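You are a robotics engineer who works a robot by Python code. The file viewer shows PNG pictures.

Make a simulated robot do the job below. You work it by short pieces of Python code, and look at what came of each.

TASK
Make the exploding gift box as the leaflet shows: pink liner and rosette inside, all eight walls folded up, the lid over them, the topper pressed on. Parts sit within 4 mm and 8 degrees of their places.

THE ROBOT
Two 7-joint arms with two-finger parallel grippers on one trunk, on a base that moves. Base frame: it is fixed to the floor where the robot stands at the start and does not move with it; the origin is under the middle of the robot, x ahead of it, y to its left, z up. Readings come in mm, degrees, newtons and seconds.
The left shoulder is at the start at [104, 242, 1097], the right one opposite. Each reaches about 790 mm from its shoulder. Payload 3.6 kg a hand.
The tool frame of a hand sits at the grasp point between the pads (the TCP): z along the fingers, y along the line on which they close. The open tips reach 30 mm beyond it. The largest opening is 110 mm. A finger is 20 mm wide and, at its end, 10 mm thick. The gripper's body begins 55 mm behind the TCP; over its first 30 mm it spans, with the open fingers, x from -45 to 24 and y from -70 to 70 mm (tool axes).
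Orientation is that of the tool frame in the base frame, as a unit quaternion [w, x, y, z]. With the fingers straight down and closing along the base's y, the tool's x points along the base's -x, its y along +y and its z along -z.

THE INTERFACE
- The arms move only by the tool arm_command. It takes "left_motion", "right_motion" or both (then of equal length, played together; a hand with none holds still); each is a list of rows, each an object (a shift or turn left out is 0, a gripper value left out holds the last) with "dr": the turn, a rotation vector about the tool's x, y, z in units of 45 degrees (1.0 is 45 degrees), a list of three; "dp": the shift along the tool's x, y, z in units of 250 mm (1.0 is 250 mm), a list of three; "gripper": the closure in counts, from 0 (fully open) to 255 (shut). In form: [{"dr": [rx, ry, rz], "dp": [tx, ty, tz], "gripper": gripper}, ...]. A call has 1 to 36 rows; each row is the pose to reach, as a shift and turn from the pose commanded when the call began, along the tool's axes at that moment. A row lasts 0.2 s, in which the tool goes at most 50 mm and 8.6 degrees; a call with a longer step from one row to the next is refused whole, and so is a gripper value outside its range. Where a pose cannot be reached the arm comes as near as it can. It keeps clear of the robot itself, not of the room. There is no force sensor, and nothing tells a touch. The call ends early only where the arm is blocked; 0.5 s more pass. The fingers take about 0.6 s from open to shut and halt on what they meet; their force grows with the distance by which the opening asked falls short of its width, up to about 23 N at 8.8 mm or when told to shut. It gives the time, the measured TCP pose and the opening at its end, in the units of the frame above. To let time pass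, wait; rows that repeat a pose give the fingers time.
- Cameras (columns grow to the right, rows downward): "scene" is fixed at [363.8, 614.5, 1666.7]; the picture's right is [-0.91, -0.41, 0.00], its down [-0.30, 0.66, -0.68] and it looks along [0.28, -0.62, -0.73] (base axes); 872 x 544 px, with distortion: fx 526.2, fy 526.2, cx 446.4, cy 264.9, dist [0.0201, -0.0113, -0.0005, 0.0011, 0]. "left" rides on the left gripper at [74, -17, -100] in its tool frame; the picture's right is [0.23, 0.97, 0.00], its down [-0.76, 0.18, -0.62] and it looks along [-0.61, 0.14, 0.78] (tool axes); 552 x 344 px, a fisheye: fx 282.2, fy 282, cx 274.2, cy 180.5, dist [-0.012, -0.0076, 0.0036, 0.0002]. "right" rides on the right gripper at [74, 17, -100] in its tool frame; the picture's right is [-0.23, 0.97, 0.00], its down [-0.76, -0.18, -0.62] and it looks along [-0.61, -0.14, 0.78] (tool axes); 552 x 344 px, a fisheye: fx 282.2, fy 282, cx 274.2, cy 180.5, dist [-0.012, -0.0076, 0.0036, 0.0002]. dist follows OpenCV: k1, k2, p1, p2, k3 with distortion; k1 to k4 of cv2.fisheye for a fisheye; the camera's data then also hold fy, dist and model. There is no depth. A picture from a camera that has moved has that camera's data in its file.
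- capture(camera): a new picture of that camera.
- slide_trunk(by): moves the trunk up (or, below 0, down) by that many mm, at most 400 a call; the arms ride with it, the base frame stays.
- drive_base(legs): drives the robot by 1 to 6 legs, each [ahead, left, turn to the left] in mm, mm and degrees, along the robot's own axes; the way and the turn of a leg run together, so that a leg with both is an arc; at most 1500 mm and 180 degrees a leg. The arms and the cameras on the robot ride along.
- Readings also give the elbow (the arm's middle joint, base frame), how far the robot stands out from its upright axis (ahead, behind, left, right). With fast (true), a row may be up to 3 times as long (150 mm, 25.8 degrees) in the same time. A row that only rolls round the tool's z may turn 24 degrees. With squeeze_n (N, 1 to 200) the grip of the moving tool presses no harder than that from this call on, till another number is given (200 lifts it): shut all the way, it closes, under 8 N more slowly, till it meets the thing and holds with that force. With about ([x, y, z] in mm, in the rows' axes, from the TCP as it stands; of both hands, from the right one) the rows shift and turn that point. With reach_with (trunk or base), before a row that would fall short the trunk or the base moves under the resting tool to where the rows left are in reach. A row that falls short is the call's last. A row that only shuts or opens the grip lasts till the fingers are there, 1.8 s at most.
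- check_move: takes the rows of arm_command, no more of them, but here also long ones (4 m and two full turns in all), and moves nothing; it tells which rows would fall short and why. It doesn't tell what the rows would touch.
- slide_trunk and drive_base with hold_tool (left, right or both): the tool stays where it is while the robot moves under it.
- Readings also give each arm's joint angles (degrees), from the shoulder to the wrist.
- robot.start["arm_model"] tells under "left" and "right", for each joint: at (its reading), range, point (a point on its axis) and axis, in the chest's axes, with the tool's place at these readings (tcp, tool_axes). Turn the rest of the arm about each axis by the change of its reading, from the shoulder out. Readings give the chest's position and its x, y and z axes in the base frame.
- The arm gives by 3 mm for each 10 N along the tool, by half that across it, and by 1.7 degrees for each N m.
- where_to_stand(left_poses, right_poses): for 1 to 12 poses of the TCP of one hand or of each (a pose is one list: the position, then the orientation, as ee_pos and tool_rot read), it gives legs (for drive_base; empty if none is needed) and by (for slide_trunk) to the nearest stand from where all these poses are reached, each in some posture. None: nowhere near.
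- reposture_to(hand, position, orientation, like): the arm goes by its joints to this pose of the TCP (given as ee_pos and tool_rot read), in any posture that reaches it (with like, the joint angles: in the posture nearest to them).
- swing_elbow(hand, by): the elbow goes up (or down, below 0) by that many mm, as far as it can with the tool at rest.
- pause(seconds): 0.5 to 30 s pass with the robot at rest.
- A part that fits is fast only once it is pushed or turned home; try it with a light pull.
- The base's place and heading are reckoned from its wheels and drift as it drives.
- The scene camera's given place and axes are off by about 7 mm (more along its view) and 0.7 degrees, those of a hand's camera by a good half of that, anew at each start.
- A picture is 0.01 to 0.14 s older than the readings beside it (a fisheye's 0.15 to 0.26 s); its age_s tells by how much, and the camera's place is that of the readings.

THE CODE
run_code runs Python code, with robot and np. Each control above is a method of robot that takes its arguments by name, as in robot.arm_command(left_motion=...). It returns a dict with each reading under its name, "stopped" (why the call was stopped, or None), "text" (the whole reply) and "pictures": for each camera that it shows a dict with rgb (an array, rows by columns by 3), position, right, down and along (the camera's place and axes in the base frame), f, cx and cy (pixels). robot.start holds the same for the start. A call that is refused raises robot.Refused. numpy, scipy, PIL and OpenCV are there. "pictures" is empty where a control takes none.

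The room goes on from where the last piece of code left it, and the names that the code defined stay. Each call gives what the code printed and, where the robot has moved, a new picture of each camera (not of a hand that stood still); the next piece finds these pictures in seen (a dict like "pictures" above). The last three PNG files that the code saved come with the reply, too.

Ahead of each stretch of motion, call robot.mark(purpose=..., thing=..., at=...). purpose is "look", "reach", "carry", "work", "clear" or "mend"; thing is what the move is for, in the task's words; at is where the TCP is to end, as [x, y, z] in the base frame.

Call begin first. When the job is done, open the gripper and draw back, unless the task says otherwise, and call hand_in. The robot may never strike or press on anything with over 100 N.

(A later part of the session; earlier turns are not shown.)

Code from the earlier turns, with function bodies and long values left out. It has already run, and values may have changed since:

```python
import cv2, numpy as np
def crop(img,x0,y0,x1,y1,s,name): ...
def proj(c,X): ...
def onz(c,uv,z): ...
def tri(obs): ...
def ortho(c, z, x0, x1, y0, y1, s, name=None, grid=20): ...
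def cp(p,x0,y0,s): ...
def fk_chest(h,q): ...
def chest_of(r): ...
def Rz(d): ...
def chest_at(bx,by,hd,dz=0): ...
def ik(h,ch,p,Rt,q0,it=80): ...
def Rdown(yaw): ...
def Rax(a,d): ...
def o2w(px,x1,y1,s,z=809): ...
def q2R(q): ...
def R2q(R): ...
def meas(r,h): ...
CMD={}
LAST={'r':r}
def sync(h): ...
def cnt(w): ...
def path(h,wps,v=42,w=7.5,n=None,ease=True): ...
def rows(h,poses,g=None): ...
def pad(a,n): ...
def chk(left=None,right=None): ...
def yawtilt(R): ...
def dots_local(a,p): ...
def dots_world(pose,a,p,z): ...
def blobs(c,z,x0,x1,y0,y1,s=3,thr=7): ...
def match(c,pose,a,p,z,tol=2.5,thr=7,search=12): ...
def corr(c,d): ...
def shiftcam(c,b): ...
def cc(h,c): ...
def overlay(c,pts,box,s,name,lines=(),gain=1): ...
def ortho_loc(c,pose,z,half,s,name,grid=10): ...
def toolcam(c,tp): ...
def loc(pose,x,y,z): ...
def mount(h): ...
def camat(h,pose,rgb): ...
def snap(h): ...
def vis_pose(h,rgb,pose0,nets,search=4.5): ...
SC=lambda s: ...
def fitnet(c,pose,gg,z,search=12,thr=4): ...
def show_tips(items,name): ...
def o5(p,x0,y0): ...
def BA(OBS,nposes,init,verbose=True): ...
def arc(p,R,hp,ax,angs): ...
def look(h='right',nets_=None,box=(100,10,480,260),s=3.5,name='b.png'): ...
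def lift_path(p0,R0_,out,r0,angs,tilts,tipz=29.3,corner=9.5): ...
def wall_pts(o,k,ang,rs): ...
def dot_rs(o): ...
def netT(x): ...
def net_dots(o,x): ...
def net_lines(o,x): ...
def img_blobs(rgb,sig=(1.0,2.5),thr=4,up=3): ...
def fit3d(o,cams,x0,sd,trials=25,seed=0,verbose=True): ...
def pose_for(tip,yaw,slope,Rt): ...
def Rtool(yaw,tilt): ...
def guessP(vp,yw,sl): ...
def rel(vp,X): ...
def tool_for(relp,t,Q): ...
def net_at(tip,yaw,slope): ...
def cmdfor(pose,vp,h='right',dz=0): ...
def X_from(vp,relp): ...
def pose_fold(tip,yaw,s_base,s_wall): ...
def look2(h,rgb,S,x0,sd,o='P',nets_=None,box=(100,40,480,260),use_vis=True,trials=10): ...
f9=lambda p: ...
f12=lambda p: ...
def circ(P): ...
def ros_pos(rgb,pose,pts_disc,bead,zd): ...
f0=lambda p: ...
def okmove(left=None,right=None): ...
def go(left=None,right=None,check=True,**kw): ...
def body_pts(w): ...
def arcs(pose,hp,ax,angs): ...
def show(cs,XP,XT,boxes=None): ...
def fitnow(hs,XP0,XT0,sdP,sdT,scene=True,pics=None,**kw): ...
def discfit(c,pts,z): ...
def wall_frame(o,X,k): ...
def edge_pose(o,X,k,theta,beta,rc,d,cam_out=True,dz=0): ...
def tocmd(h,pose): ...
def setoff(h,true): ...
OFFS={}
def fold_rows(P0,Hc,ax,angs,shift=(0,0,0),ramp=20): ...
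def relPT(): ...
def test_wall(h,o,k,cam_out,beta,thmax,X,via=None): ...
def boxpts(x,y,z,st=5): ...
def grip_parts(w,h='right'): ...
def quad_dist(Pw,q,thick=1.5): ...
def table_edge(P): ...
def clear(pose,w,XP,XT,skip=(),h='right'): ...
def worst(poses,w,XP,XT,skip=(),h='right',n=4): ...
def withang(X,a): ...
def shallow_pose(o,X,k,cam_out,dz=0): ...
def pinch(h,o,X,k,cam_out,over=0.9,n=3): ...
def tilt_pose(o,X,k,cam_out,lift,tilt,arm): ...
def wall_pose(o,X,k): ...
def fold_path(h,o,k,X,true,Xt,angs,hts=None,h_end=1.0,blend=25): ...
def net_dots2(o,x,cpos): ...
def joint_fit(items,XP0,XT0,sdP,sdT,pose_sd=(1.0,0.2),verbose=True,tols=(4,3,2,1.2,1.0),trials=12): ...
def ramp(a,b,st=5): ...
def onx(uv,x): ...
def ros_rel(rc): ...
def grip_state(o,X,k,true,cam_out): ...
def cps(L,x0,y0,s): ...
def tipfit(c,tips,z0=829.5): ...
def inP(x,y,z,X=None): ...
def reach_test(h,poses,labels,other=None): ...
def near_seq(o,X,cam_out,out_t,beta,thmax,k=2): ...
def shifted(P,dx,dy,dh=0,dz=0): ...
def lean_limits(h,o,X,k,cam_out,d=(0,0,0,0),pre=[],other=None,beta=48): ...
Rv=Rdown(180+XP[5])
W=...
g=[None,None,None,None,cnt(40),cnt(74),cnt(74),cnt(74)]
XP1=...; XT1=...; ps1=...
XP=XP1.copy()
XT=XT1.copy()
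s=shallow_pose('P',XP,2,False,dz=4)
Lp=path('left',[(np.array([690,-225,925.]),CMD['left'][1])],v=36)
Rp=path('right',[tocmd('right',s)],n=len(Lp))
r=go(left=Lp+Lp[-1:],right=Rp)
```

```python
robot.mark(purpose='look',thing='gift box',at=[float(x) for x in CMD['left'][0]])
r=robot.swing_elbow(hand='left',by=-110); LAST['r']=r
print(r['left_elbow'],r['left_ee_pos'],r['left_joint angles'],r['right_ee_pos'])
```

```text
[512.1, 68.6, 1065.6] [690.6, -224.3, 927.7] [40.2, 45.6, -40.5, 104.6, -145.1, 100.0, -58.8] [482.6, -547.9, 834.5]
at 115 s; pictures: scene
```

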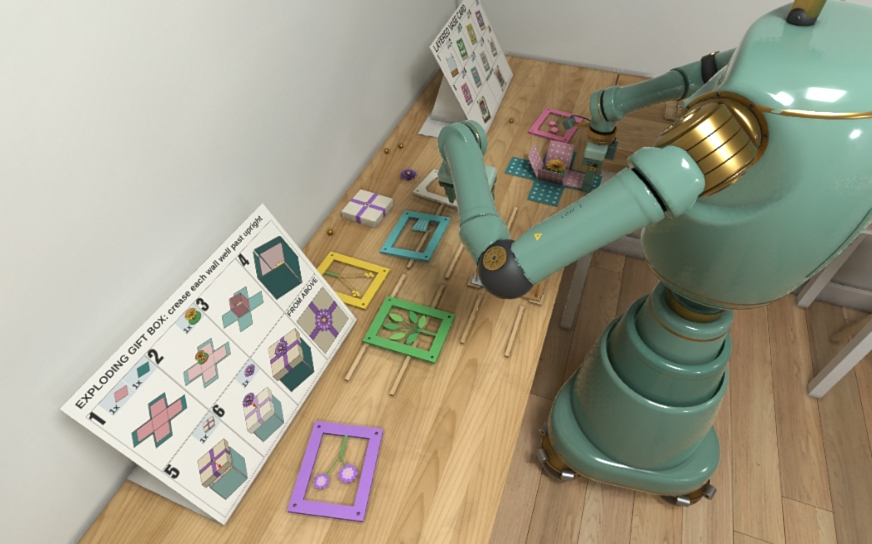

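```python
pics={'right':snap('right'),'scene':seen['scene']}
XP1,XT1,ps1,cs1=fitnow(['right'],XP,XT,[.7,.7,.15,.15,.15,.7,.3,1,.3,1],[.5,.5,.05,.02,.02,.3,.02,.02,.02,.02],pics=pics)
print(shallow_pose('P',XP1,2,False,dz=4)[0])
```

```text
P [574.5, -542.3, 802.7, -0.1, -0.0, 2.5, 60.8, 62.2, 0.8, 71.5] 
T [575.3, -542.0, 802.1, -0.0, 0.0, 3.3, 0.0, -0.0, 0.0, 0.0] 
hand corr [-0.2, -0.23, 0.34, 0.73, -0.38, -0.29] score 75.3 [[0, 9, 16, 0, 0, 0, 4, 0], [12, 4, 12, 13, 12, 16, 3, 0]]
right true [ 481.7 -547.3  835.8] [-177.66    0.5     0.39] true-cmd [ 1.3  1.9 -1.6]
[ 481.57000831 -546.46390821  836.4       ]
at 115 s; pictures: b.png, a.png
```

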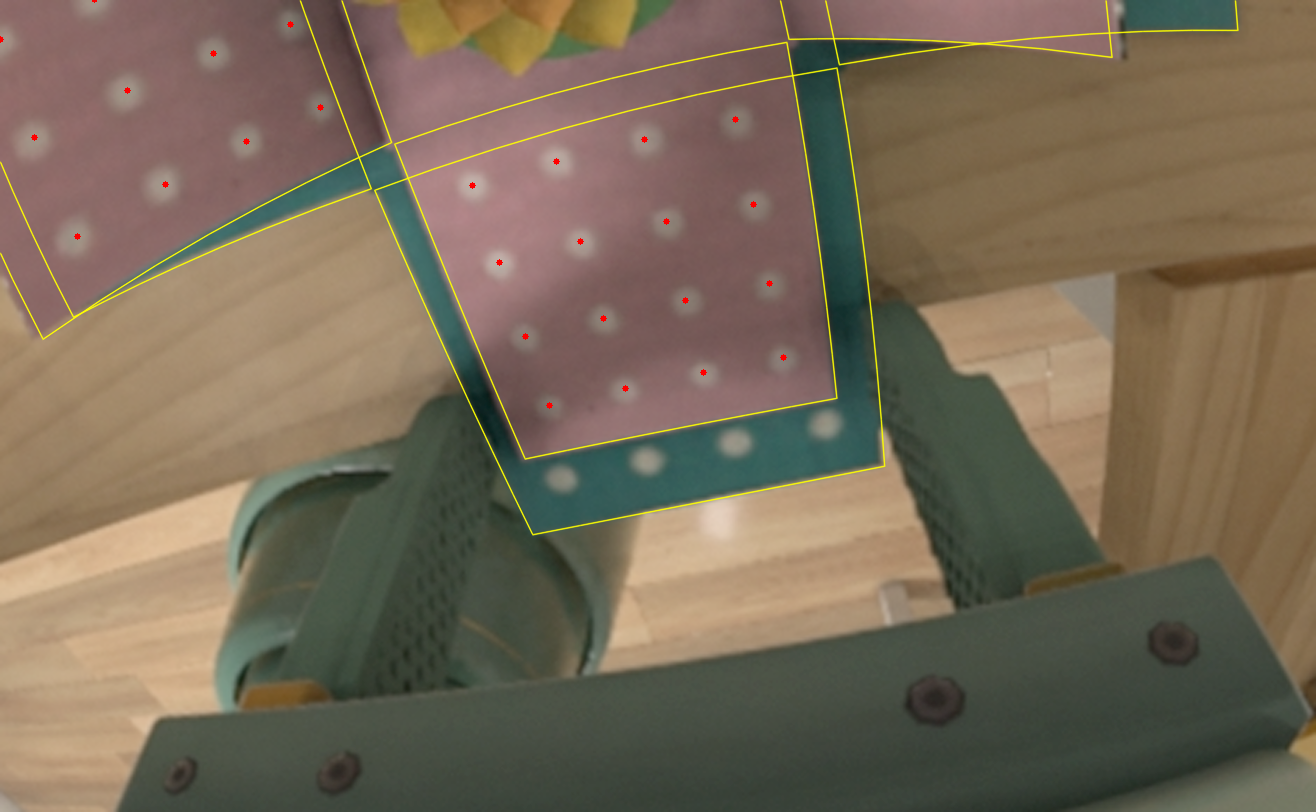

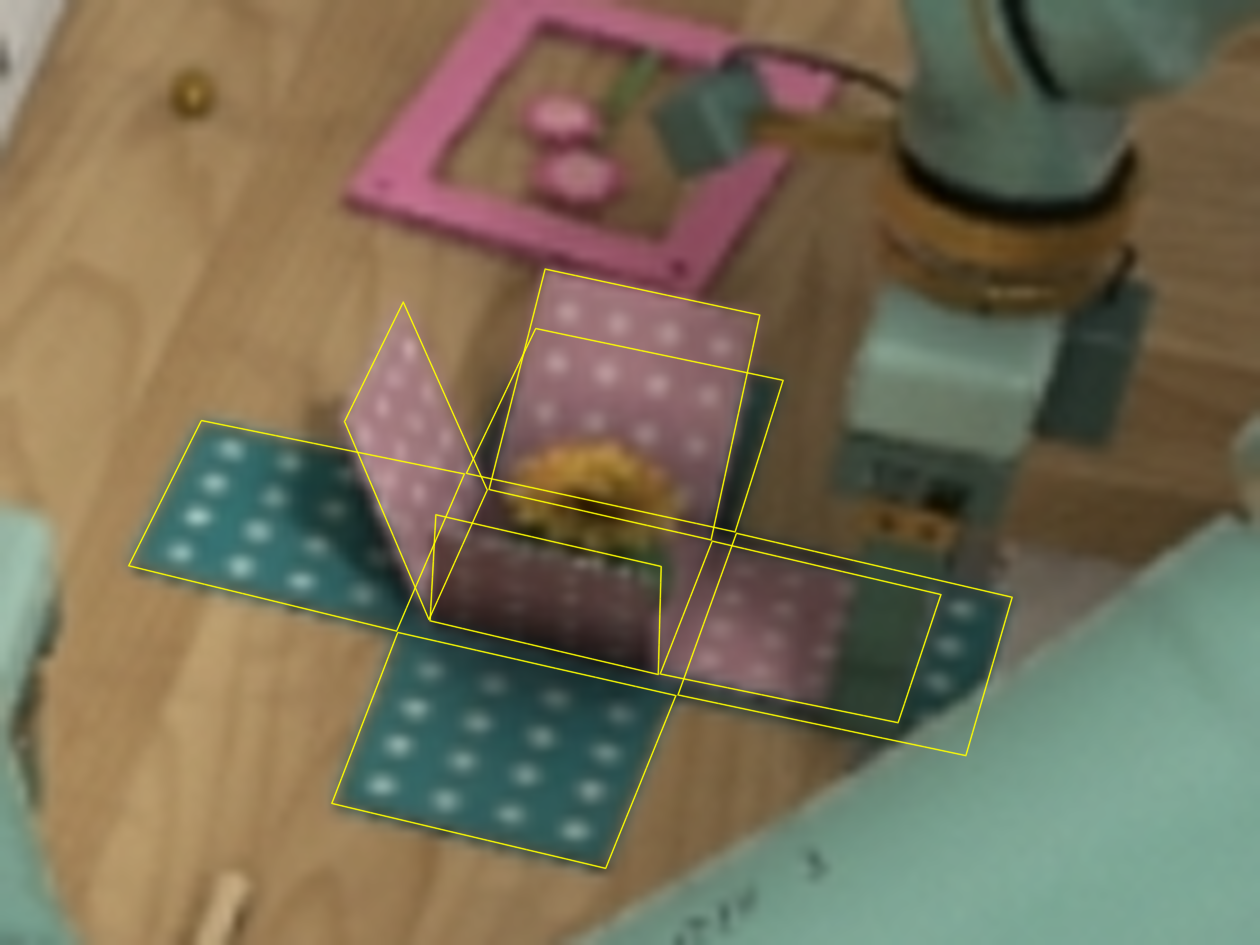

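```python
XP=XP1.copy(); XP[2:5]=[803.5,0,0]; XP[7]=60.5; XP[8]=0; XT=XT1.copy()
setoff('right',ps1[0])
robot.mark(purpose='reach',thing='near wall of the pink liner',at=[float(x) for x in shallow_pose('P',XP,2,False)[0]])
r=pinch('right','P',XP,2,False,over=0.9,n=3)
```

```text
off right [ 1.3  1.9 -1.6] [ 0.86 -0.55 -0.35]
right t 117.0 pos [ 482.3 -546.2  831.7] err [ 2.   2.2 -1.4] rot err [ 0.4  0.2 -0.3] w 64.2 q [48.6, 34.9, -74.6, 107.5, 85.0, -108.1, -98.6] elb [280.8, -746.5, 1051.5]
at 117 s; pictures: scene, right
```

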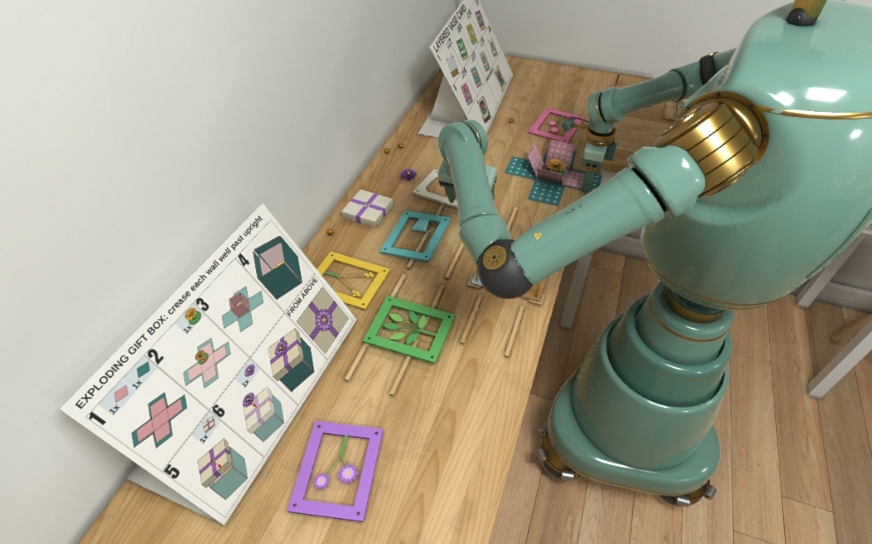

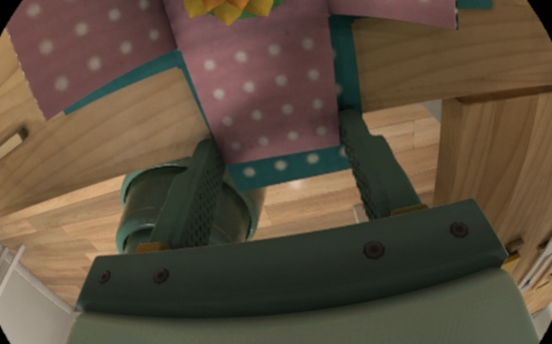

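```python
X0=XT.copy(); X0[5]+=1.5; X0[1]-=1
XP1,XT1,ps1,cs1=fitnow(['right'],XP,X0,[1.5,1.5,.15,.15,.15,1.5,.3,1,.3,1],[2,2,.05,.02,.02,2,.02,.02,.02,.02])
XPo,XTo=XP,XT; XP,XT=XP1,XT1; relPT()
```

```text
P [574.9, -543.8, 802.7, -0.5, -0.0, 1.2, 60.7, 60.2, 1.2, 71.9] 
T [575.5, -544.9, 802.1, -0.0, 0.0, 4.0, 0.0, -0.0, 0.0, 0.0] 
hand corr [0.04, -0.31, 0.37, 0.13, -0.73, -0.14] score 72.1 [[0, 9, 16, 0, 0, 0, 2, 0], [12, 2, 11, 13, 12, 16, 3, 0]]
right true [ 481.6 -545.7  833.1] [-177.51   -0.06   -0.35] true-cmd [ 1.3  2.7 -0. ]
pink rel teal [-0.5  1.2  0.7] -2.8
at 117 s; pictures: b.png, a.png
```

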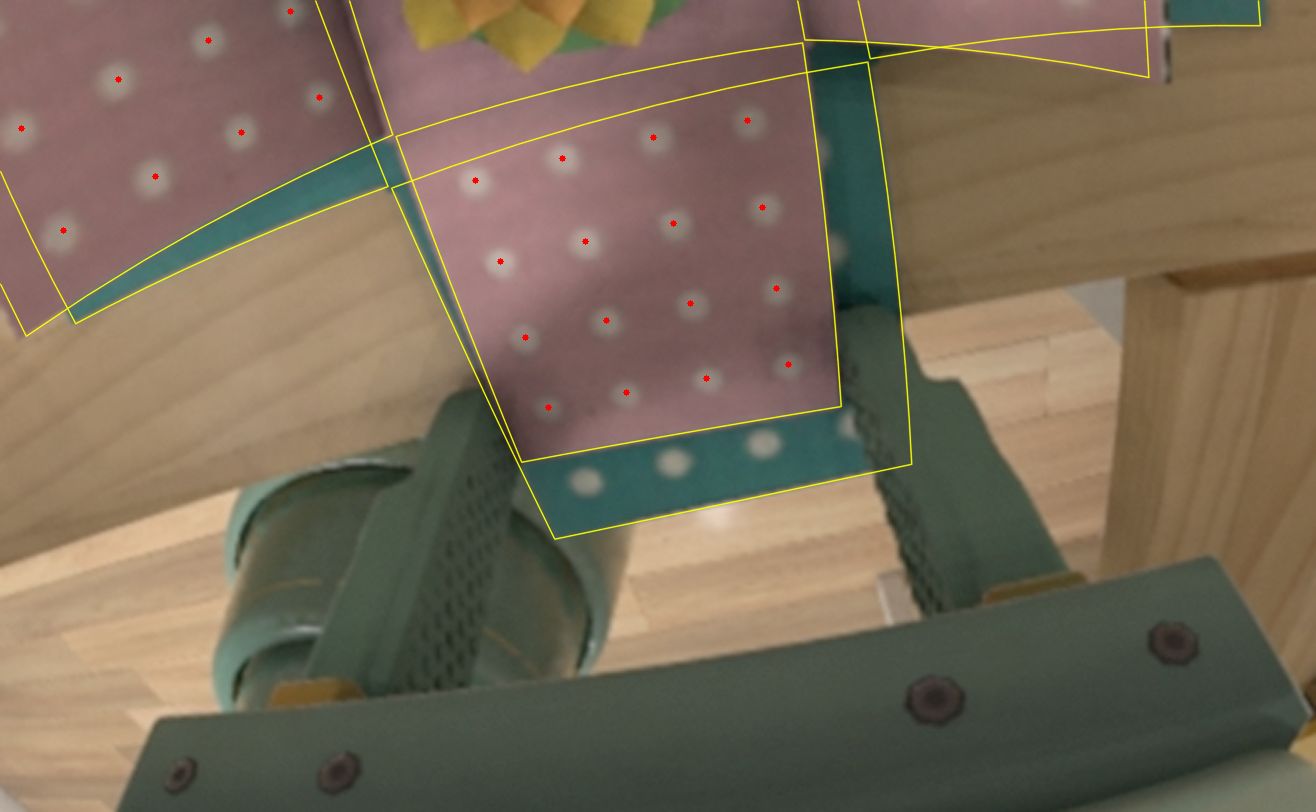

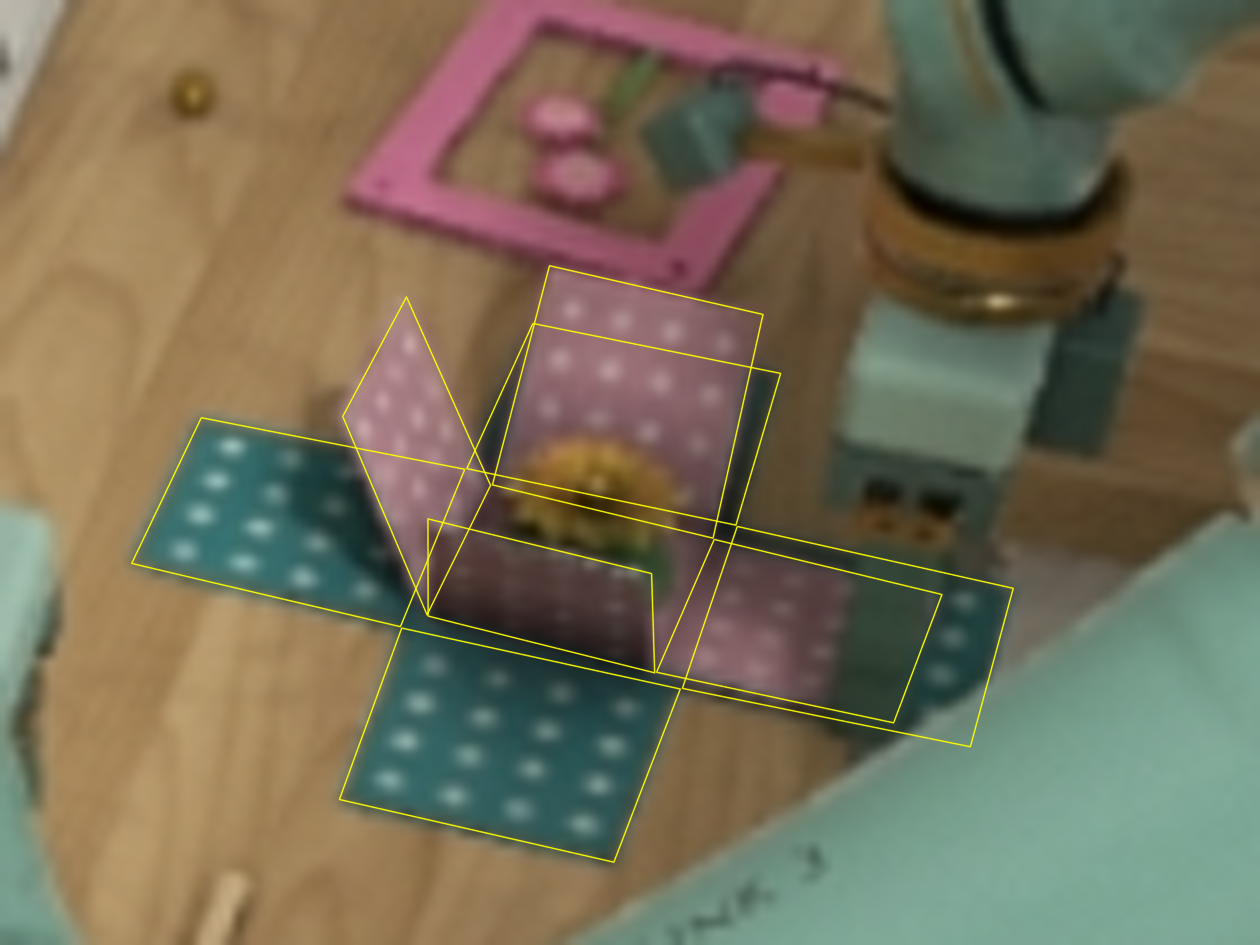

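```python
import linecache
OFFS['right']=np.array([1.3,2.4,-1.3]); 
XPf=XP.copy(); XPf[2:5]=[803.5,0,0]; XPf[8]=0
Xc=XPf.copy(); Xc[:2]=XT[:2]; Xc[5]=XT[5]
X1=XPf.copy(); X1[5]=2.5; X1[1]+=2.1   # the hand's present line
print(tilt_pose('P',X1,2,False,0,0,118)[0].round(1),ps1[0][0].round(1))
def bl(A,B,f): return A+(B-A)*f
robot.mark(purpose='work',thing='near wall of the pink liner',at=[float(x) for x in edge_pose('P',Xc,2,98,53,48,2,False)[0]])
A=[tocmd('right',tilt_pose('P',bl(X1,Xc,f),2,False,l+0.9,t,118)) for l,t,f in[(1.5,2,0),(4,6,0.05),(7,10,.15),(8.5,13,.25),(8.5,13,.25)]]
r=go(right=A,squeeze_n=2.5)
```

```text
[ 482.  -545.7  831.5] [ 481.6 -545.7  833.1]
right t 118.3 pos [ 476.5 -547.7  837.2] err [ 1.6  2.2 -2.1] rot err [ 0.   0.1 -0.3] w 64.2 q [42.9, 40.5, -73.6, 117.5, 66.7, -98.8, -99.2] elb [243.6, -763.3, 1045.4]
at 118 s; pictures: scene, right
```

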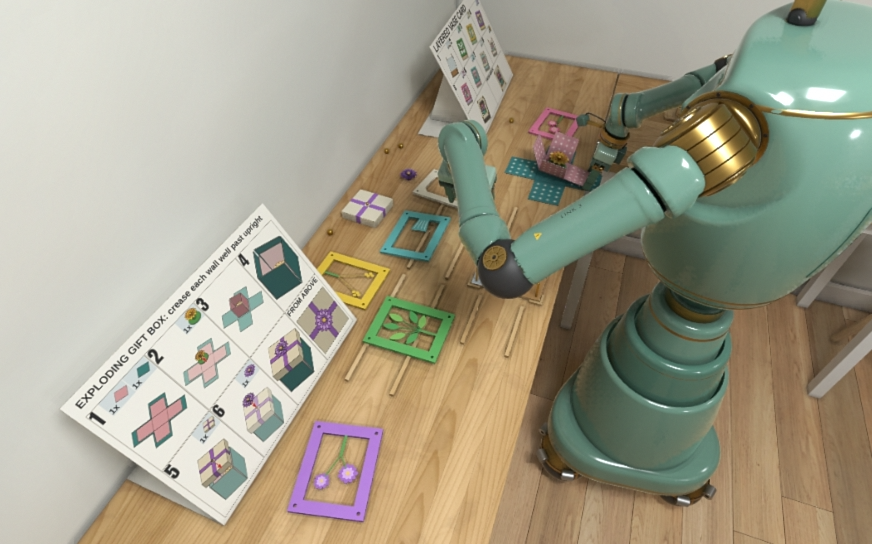

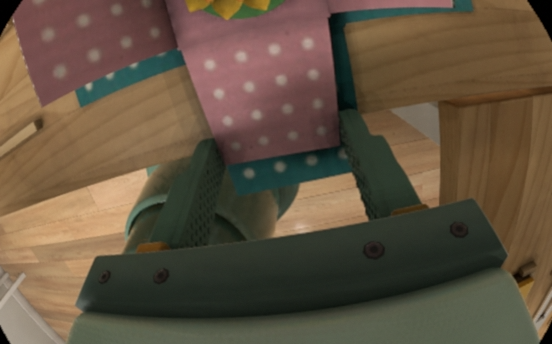

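```python
X0=XPf.copy(); X0[2]=822; X0[4]=-8; X0[0]-=2
XP1,XT1,ps1,cs1=fitnow(['right'],X0,XT,[3,3,10,2,6,2,.5,1,2,1],[.7,.7,.05,.02,.02,.5,.02,.02,.02,.02],trials=12)
grip_state('P',XP1,2,ps1[0],False)
```

```text
P [574.8, -544.5, 825.9, -1.0, -8.0, 1.5, 60.6, 61.7, -2.8, 72.6] 
T [576.0, -545.1, 802.1, -0.0, 0.0, 4.2, 0.0, -0.0, 0.0, 0.0] 
hand corr [0.63, -0.1, -0.32, 0.03, -0.13, -0.24] score 75.8 [[0, 8, 16, 0, 0, 0, 1, 0], [13, 7, 9, 12, 15, 16, 2, 0]]
right true [ 476.4 -547.   837.9] [-177.33   12.42   -0.16] true-cmd [ 1.5  2.9 -1.4]
corner r,s,n [49.8 -0.2 -0.5] beta 1.6 hinge height 17.6
at 118 s; pictures: b.png, a.png
```

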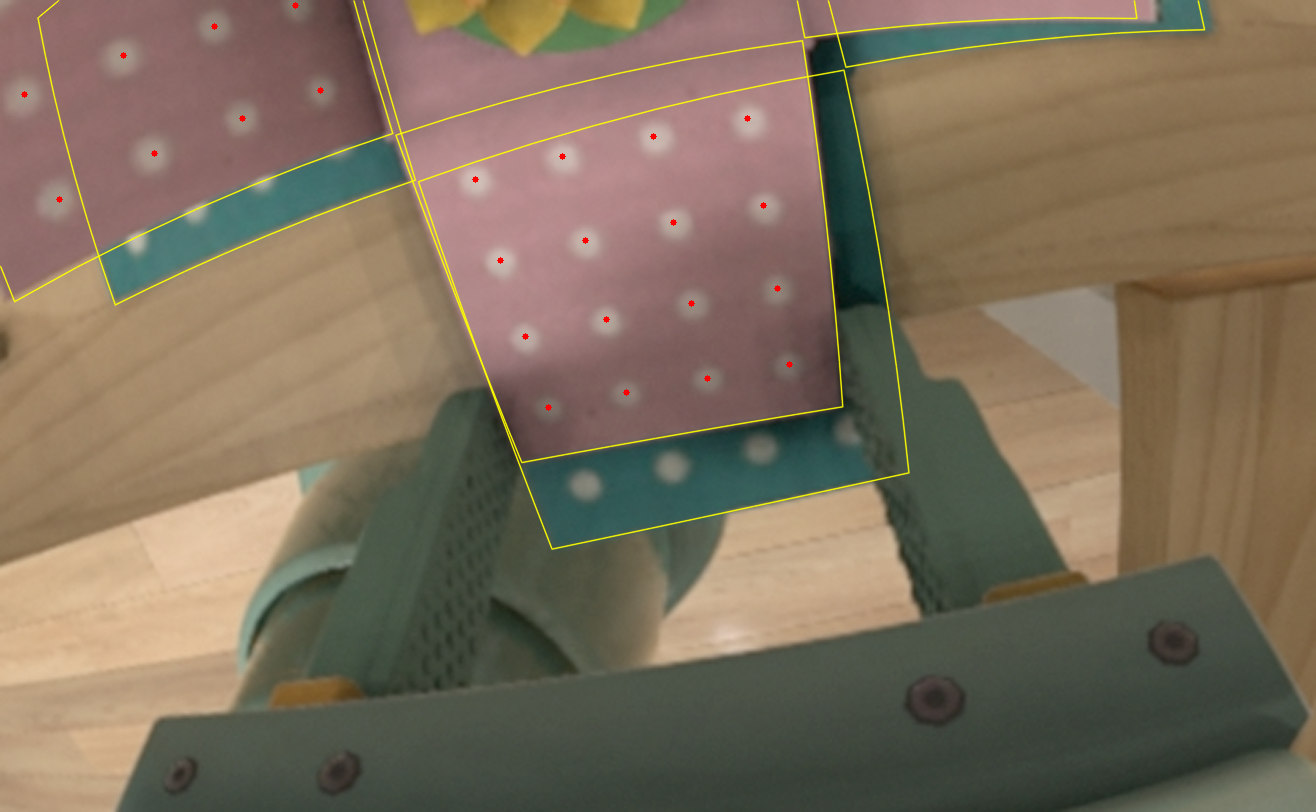

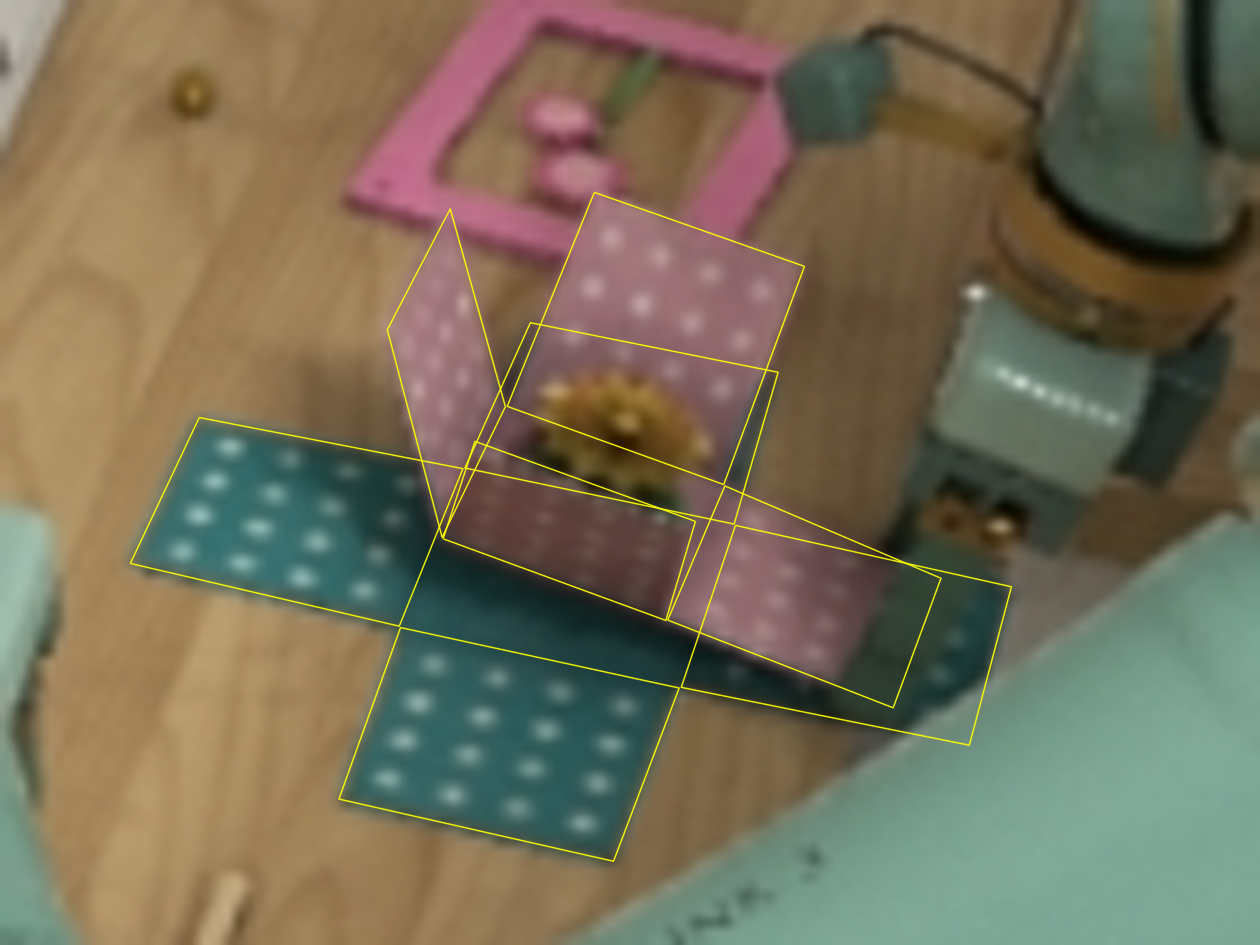

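```python
setoff('right',ps1[0]); OFFS['right']=np.array([1.3,2.6,-1.4])
robot.mark(purpose='mend',thing='near wall of the pink liner',at=[float(x) for x in tilt_pose('P',Xc,2,False,9,13,118)[0]])
A=[tocmd('right',tilt_pose('P',bl(X1,Xc,f),2,False,l+0.9,t,118)) for l,t,f in[(8,10,.35),(7,6,.55),(6.5,2.5,.7),(6.5,1.5,.8)]]
r=go(right=A,quiet=True)
A=[tocmd('right',tilt_pose('P',bl(X1,Xc,f),2,False,l+0.9,t,118)) for l,t,f in[(6.5,1.5,.8),(6.5,3,.8),(7,6,.8),(7.5,9,.85),(8,11,.9),(8,11,.9)]]
r=go(right=A,squeeze_n=1.3,gr=cnt(52))
```

```text
off right [ 1.5  2.9 -1.4] [ 0.08  0.01 -0.56]
right t 120.8 pos [ 476.9 -552.7  836.8] err [ 0.7  1.1 -2.6] rot err [ 0.4 -0.  -0.2] w 64.3 q [43.5, 41.2, -73.1, 116.7, 69.2, -97.4, -102.3] elb [244.4, -767.0, 1050.6]
at 121 s; pictures: scene, right
```

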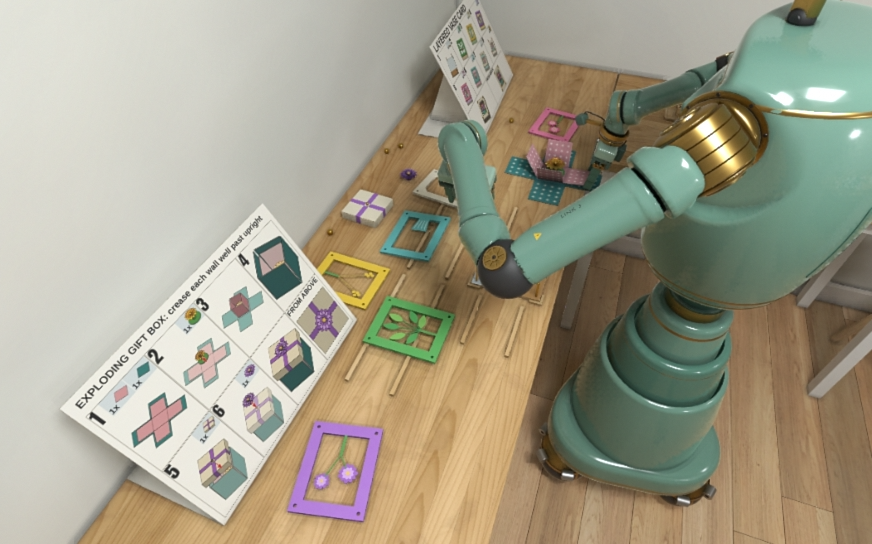

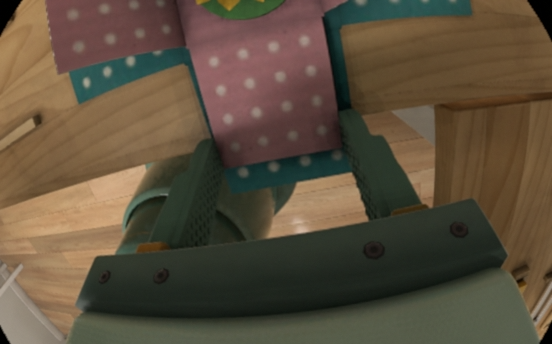

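```python
X0=Xc.copy(); X0[2]=805.5; X0[4]=3.5
XP1,XT1,ps1,cs1=fitnow(['right'],X0,XT1,[3,3,2,1.5,3,2,.5,1,2,1],[.7,.7,.05,.02,.02,.5,.02,.02,.02,.02],trials=8)
grip_state('P',XP1,2,ps1[0],False); XP,XT=XP1,XT1; relPT()
```

```text
P [576.0, -544.8, 804.5, -0.8, 3.1, 3.4, 60.4, 61.0, 3.4, 71.9] 
T [576.2, -545.2, 802.1, -0.0, 0.0, 4.2, 0.0, -0.0, 0.0, 0.0] 
hand corr [0.44, 1.1, 0.71, 0.06, -0.1, -0.44] score 75.5 [[0, 8, 16, 0, 0, 2, 0, 0], [12, 3, 12, 13, 12, 16, 1, 0]]
right true [ 476.6 -550.8  838.5] [-176.27   11.09    1.06] true-cmd [ 0.4  3.  -0.9]
corner r,s,n [50.6 -0.1 -0.6] beta 17.7 hinge height 2.9
pink rel teal [-0.2  0.4  2.5] -0.8
at 121 s; pictures: b.png, a.png
```

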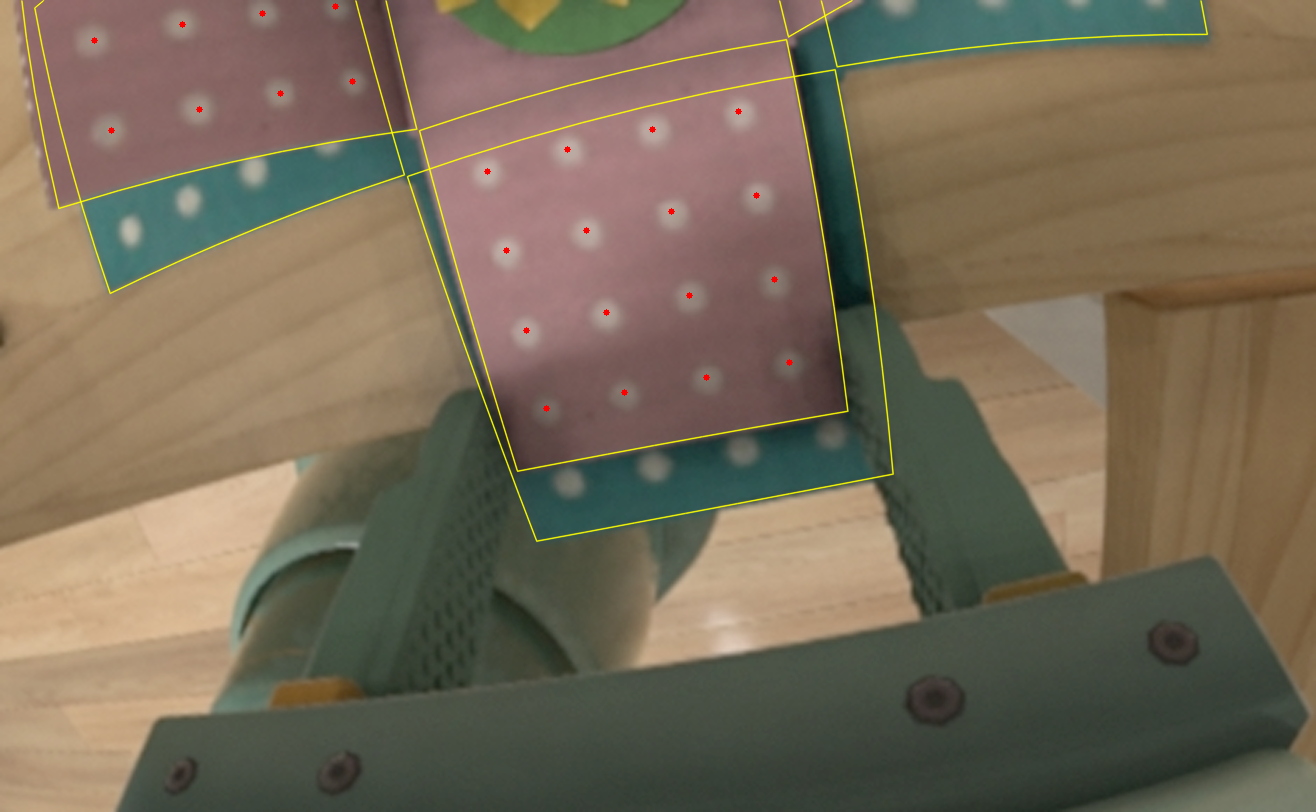

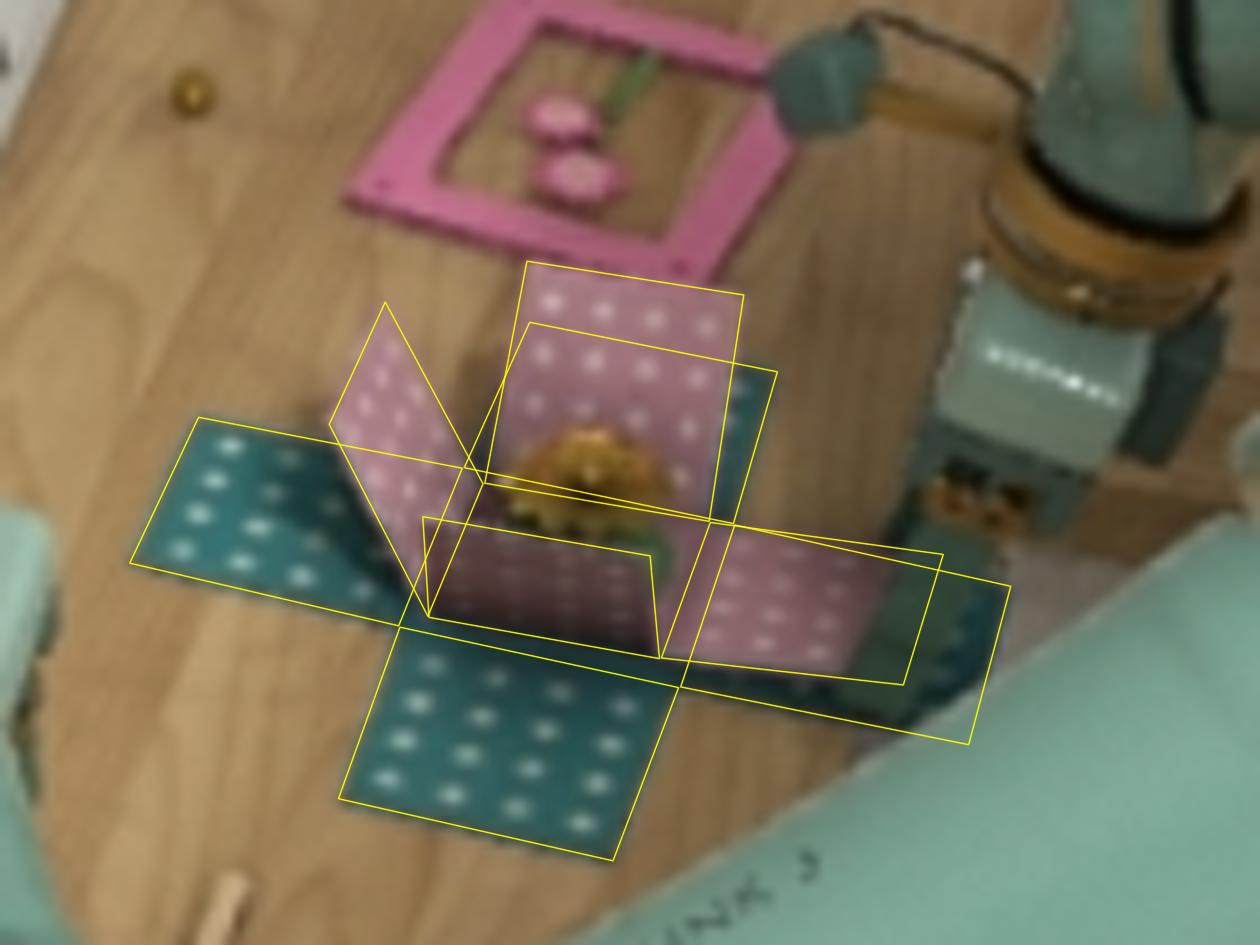

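```python
Xc[:2]=XT[:2]; Xc[5]=XT[5]; Xd=bl(X1,Xc,.9)
robot.mark(purpose='work',thing='near wall of the pink liner',at=[float(x) for x in edge_pose('P',Xc,2,98,53,48,2,False)[0]])
A=[tocmd('right',tilt_pose('P',bl(Xd,Xc,f),2,False,l+0.9,t,118)) for l,t,f in[(9,15,.1),(11,21,.25),(13,28,.4),(15.5,35,.5),(17,40,.6),(17.8,42.5,.6)]]
r=go(right=A,quiet=True)
r=go(right=[CMD['right']]*3,gr=cnt(50),squeeze_n=200,check=False)
```

```text
right t 123.4 pos [ 468.  -554.2  835.2] err [ 1.7  1.3 -2.3] rot err [ 0.3  0.3 -0. ] w 63.2 q [26.2, 50.9, -73.1, 124.9, 14.4, -66.4, -98.9] elb [159.3, -778.0, 1044.4]
at 123 s; pictures: scene, right
```

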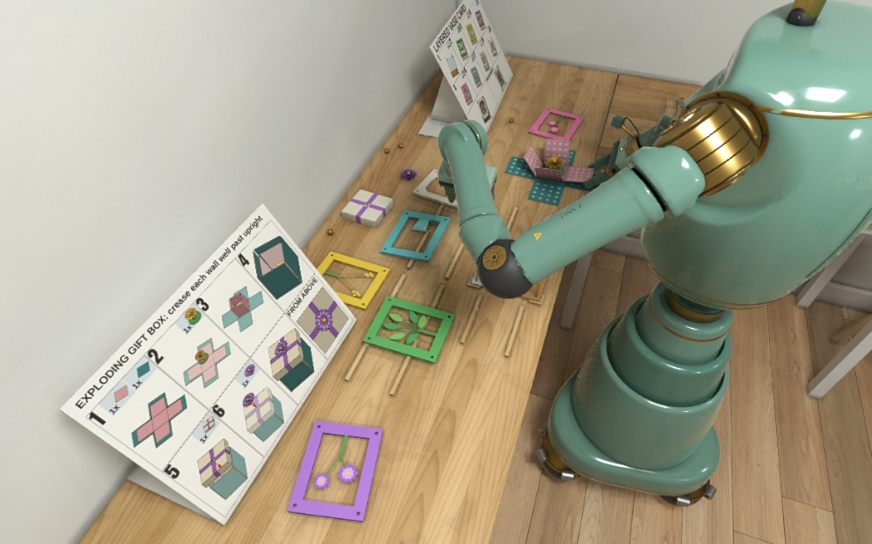

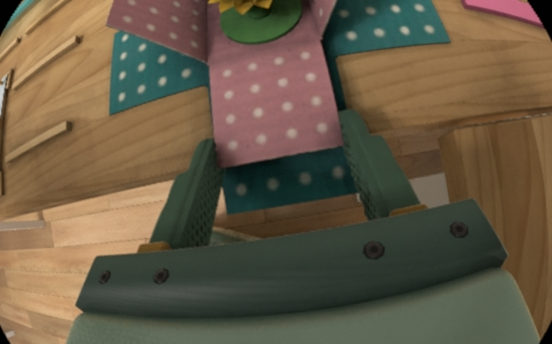

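```python
X0=XP.copy(); X0[2]=808; X0[4]=8
XP1,XT1,ps1,cs1=fitnow(['right'],X0,XT,[3,3,2,1.5,3,2,.5,1,2,1],[.7,.7,.05,.02,.02,.5,.02,.02,.02,.02],trials=8)
grip_state('P',XP1,2,ps1[0],False); XP,XT=XP1,XT1; relPT()
crop(seen['right']['rgb'],190,0,350,70,8,'c.png')
```

```text
P [577.3, -545.0, 807.3, -0.5, 8.1, 4.1, 59.9, 59.9, 2.8, 72.1] 
T [575.9, -545.1, 802.1, -0.0, 0.0, 4.1, 0.0, -0.0, 0.0, 0.0] 
hand corr [-0.45, 0.36, -0.65, 0.04, -0.32, -0.1] score 96.5 [[0, 10, 16, 1, 0, 10, 2, 8], [13, 4, 14, 13, 10, 16, 1, 2]]
right true [ 466.9 -553.   835.5] [-175.44   42.38    3.31] true-cmd [ 0.5  2.4 -1.9]
corner r,s,n [50.6 -0.1 -1.2] beta 53.4 hinge height 8.6
pink rel teal [1.4 0.  5.2] 0.1
at 123 s; pictures: b.png, a.png, c.png
```

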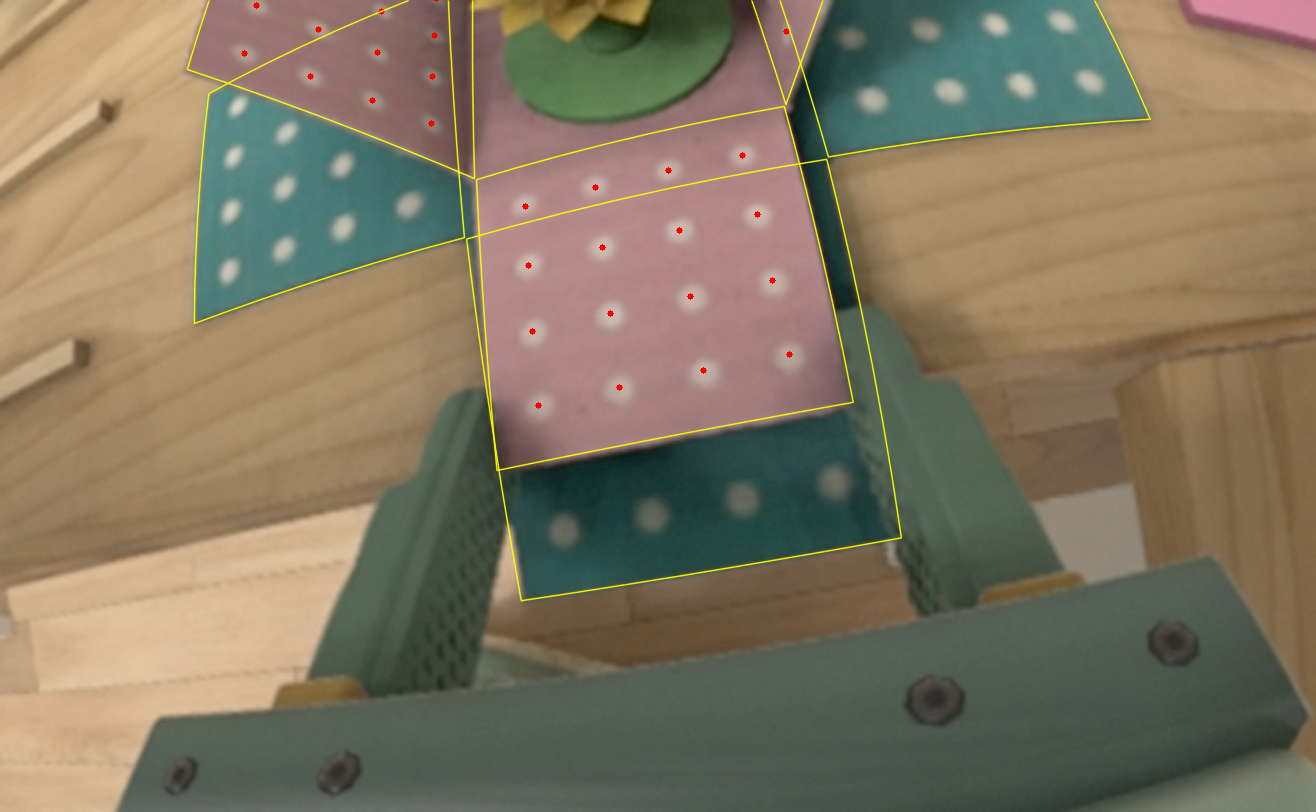

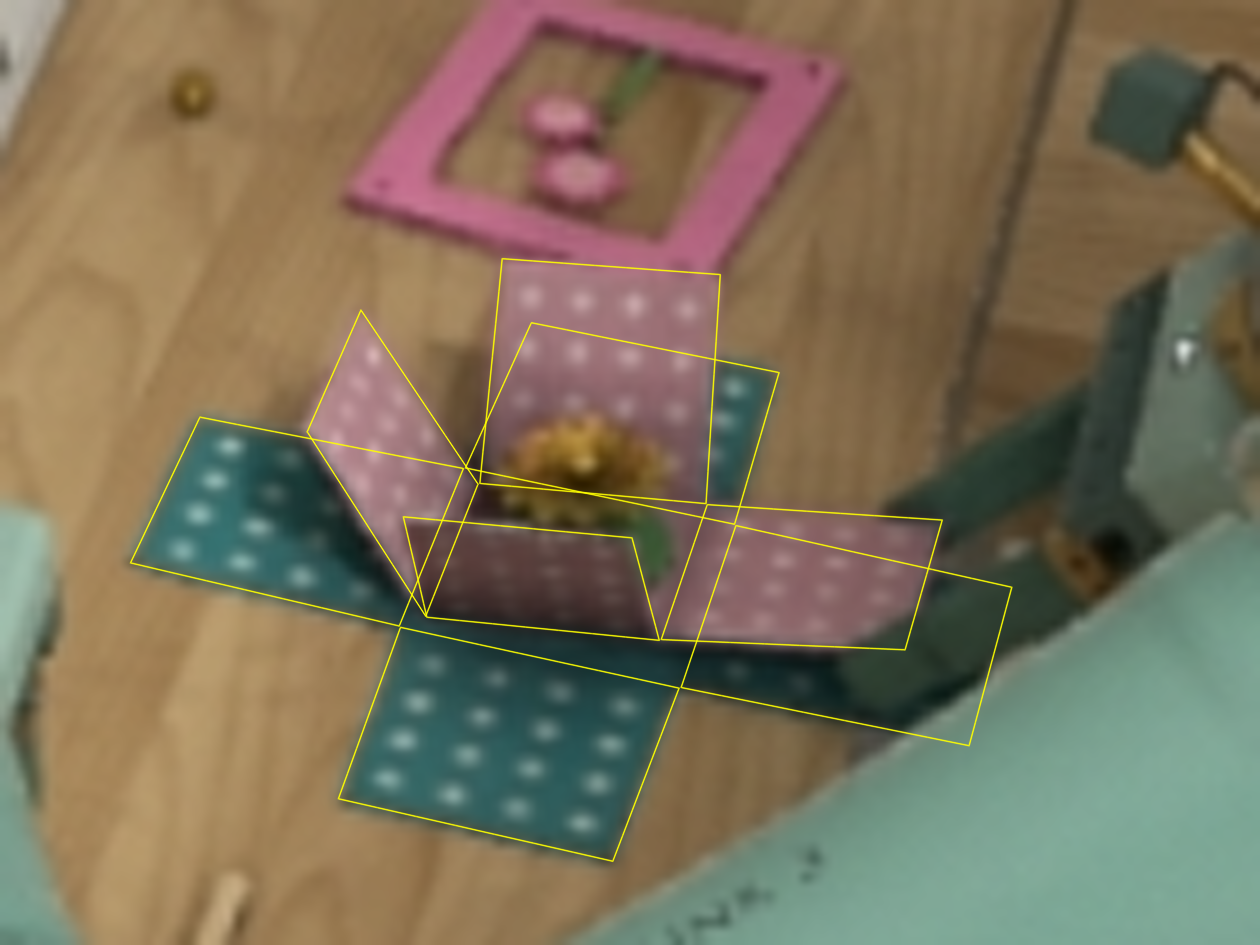

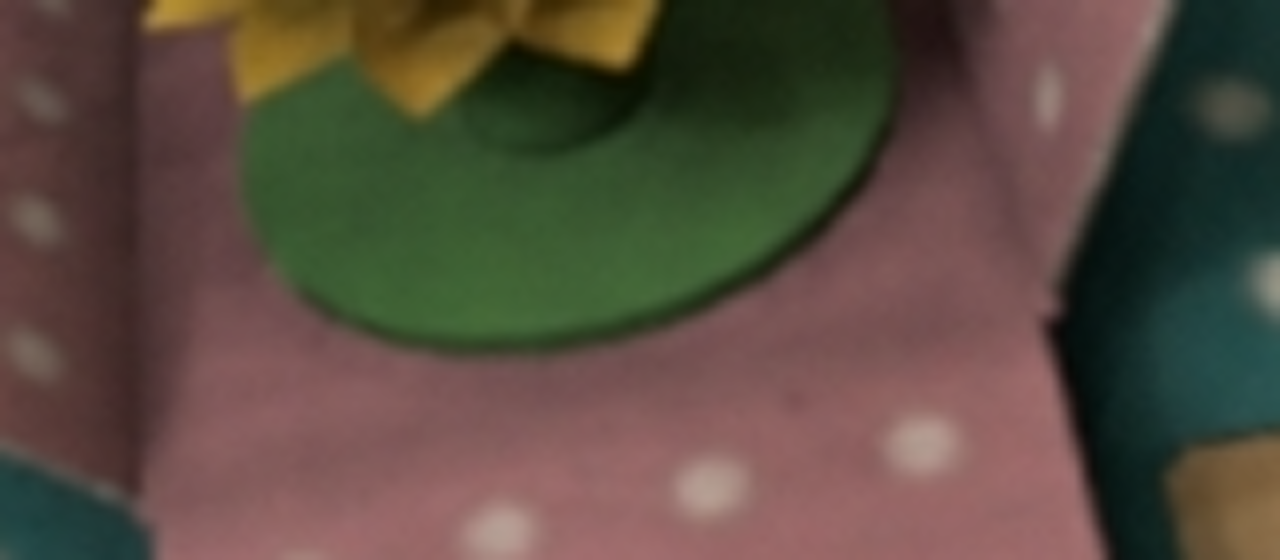

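```python
setoff('right',ps1[0]); G=(XP.copy(),ps1[0])
Xc[:2]=XT[:2]; Xc[5]=XT[5]
H0,Q0=wall_pose('P',XP,2); a0=np.degrees(np.arctan2(Q0[2,0],Q0[2,2])); print(a0)
full=fold_path('right','P',2,XP,ps1[0],Xc,ramp(a0,98,5),h_end=0.6,blend=30)
print(worst(full,63.2,Xc,XT,skip=[('P',2)]), reach_test('right',full,list(range(len(full)))))
P=[tocmd('right',p) for p in fold_path('right','P',2,XP,ps1[0],Xc,ramp(a0,62,5.5),h_end=0.6,blend=30)]
r=go(right=P)
```

```text
off right [ 0.5  2.4 -1.9] [ 0.39 -0.04 -0.12]
10.841730346833716
[('finger-table', (5.7, 0)), ('finger-P3', (8.8, 20)), ('finger-P1', (18.8, 20)), ('finger-ros', (22.8, 20))] OK
right t 126.1 pos [ 513.2 -550.3  876.8] err [ 1.8  2.1 -3.7] rot err [-0.1  0.  -0.1] w 63.2 q [59.1, 30.9, -75.3, 100.2, 104.8, -118.3, -96.7] elb [326.6, -743.1, 1081.2]
at 126 s; pictures: scene, right
```

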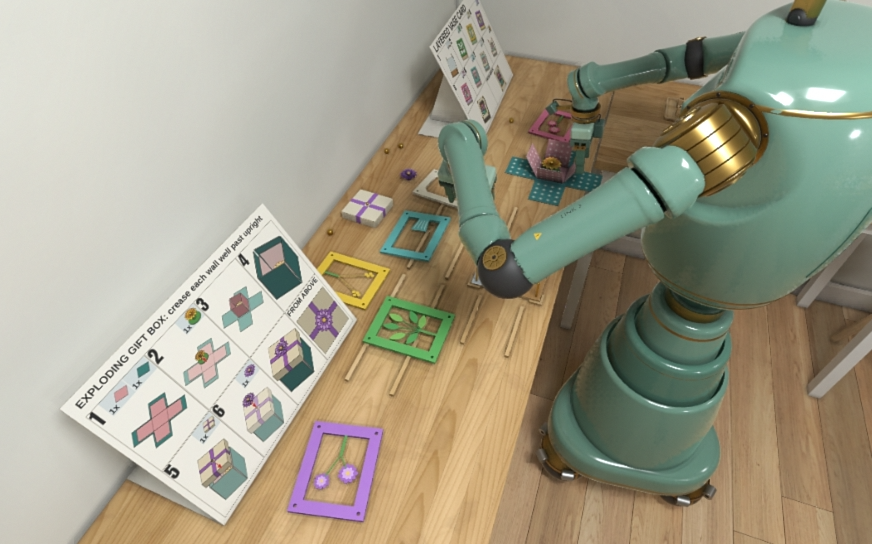

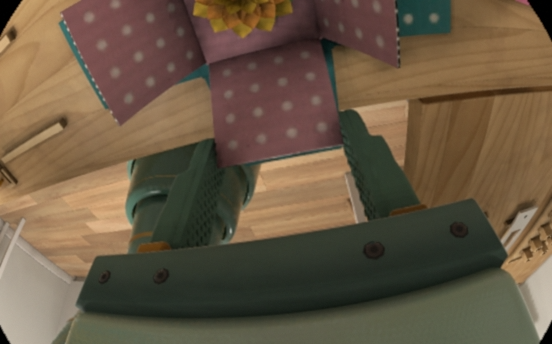

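```python
X0=Xc.copy(); X0[2]=803.2; X0[4]=0.5; X0[8]=60; X0[6]=60; X0[7]=60; X0[9]=72
XP1,XT1,ps1,cs1=fitnow(['right'],X0,XT,[2,2,1,1,1,1.5,.5,1,2,1],[.7,.7,.05,.02,.02,.5,.02,.02,.02,.02],trials=6)
grip_state('P',XP1,2,ps1[0],False); XP,XT=XP1,XT1; relPT()
```

```text
P [576.9, -544.7, 803.8, 0.3, 1.5, 3.5, 59.7, 59.1, 58.4, 71.5] 
T [575.0, -544.7, 802.1, -0.0, 0.0, 4.0, 0.0, -0.0, 0.0, 0.0] 
hand corr [-0.52, 0.43, 2.22, 0.08, -0.35, 0.21] score 88.2 [[0, 14, 16, 5, 0, 0, 0, 2], [11, 4, 1, 11, 12, 16, 14, 0]]
right true [ 512.  -549.1  880. ] [-176.14   -8.36   -0.12] true-cmd [ 0.6  3.3 -0.5]
corner r,s,n [51.7 -0.1  0.3] beta 51.6 hinge height 1.3
pink rel teal [ 2.  -0.1  1.8] -0.5
at 126 s; pictures: b.png, a.png
```

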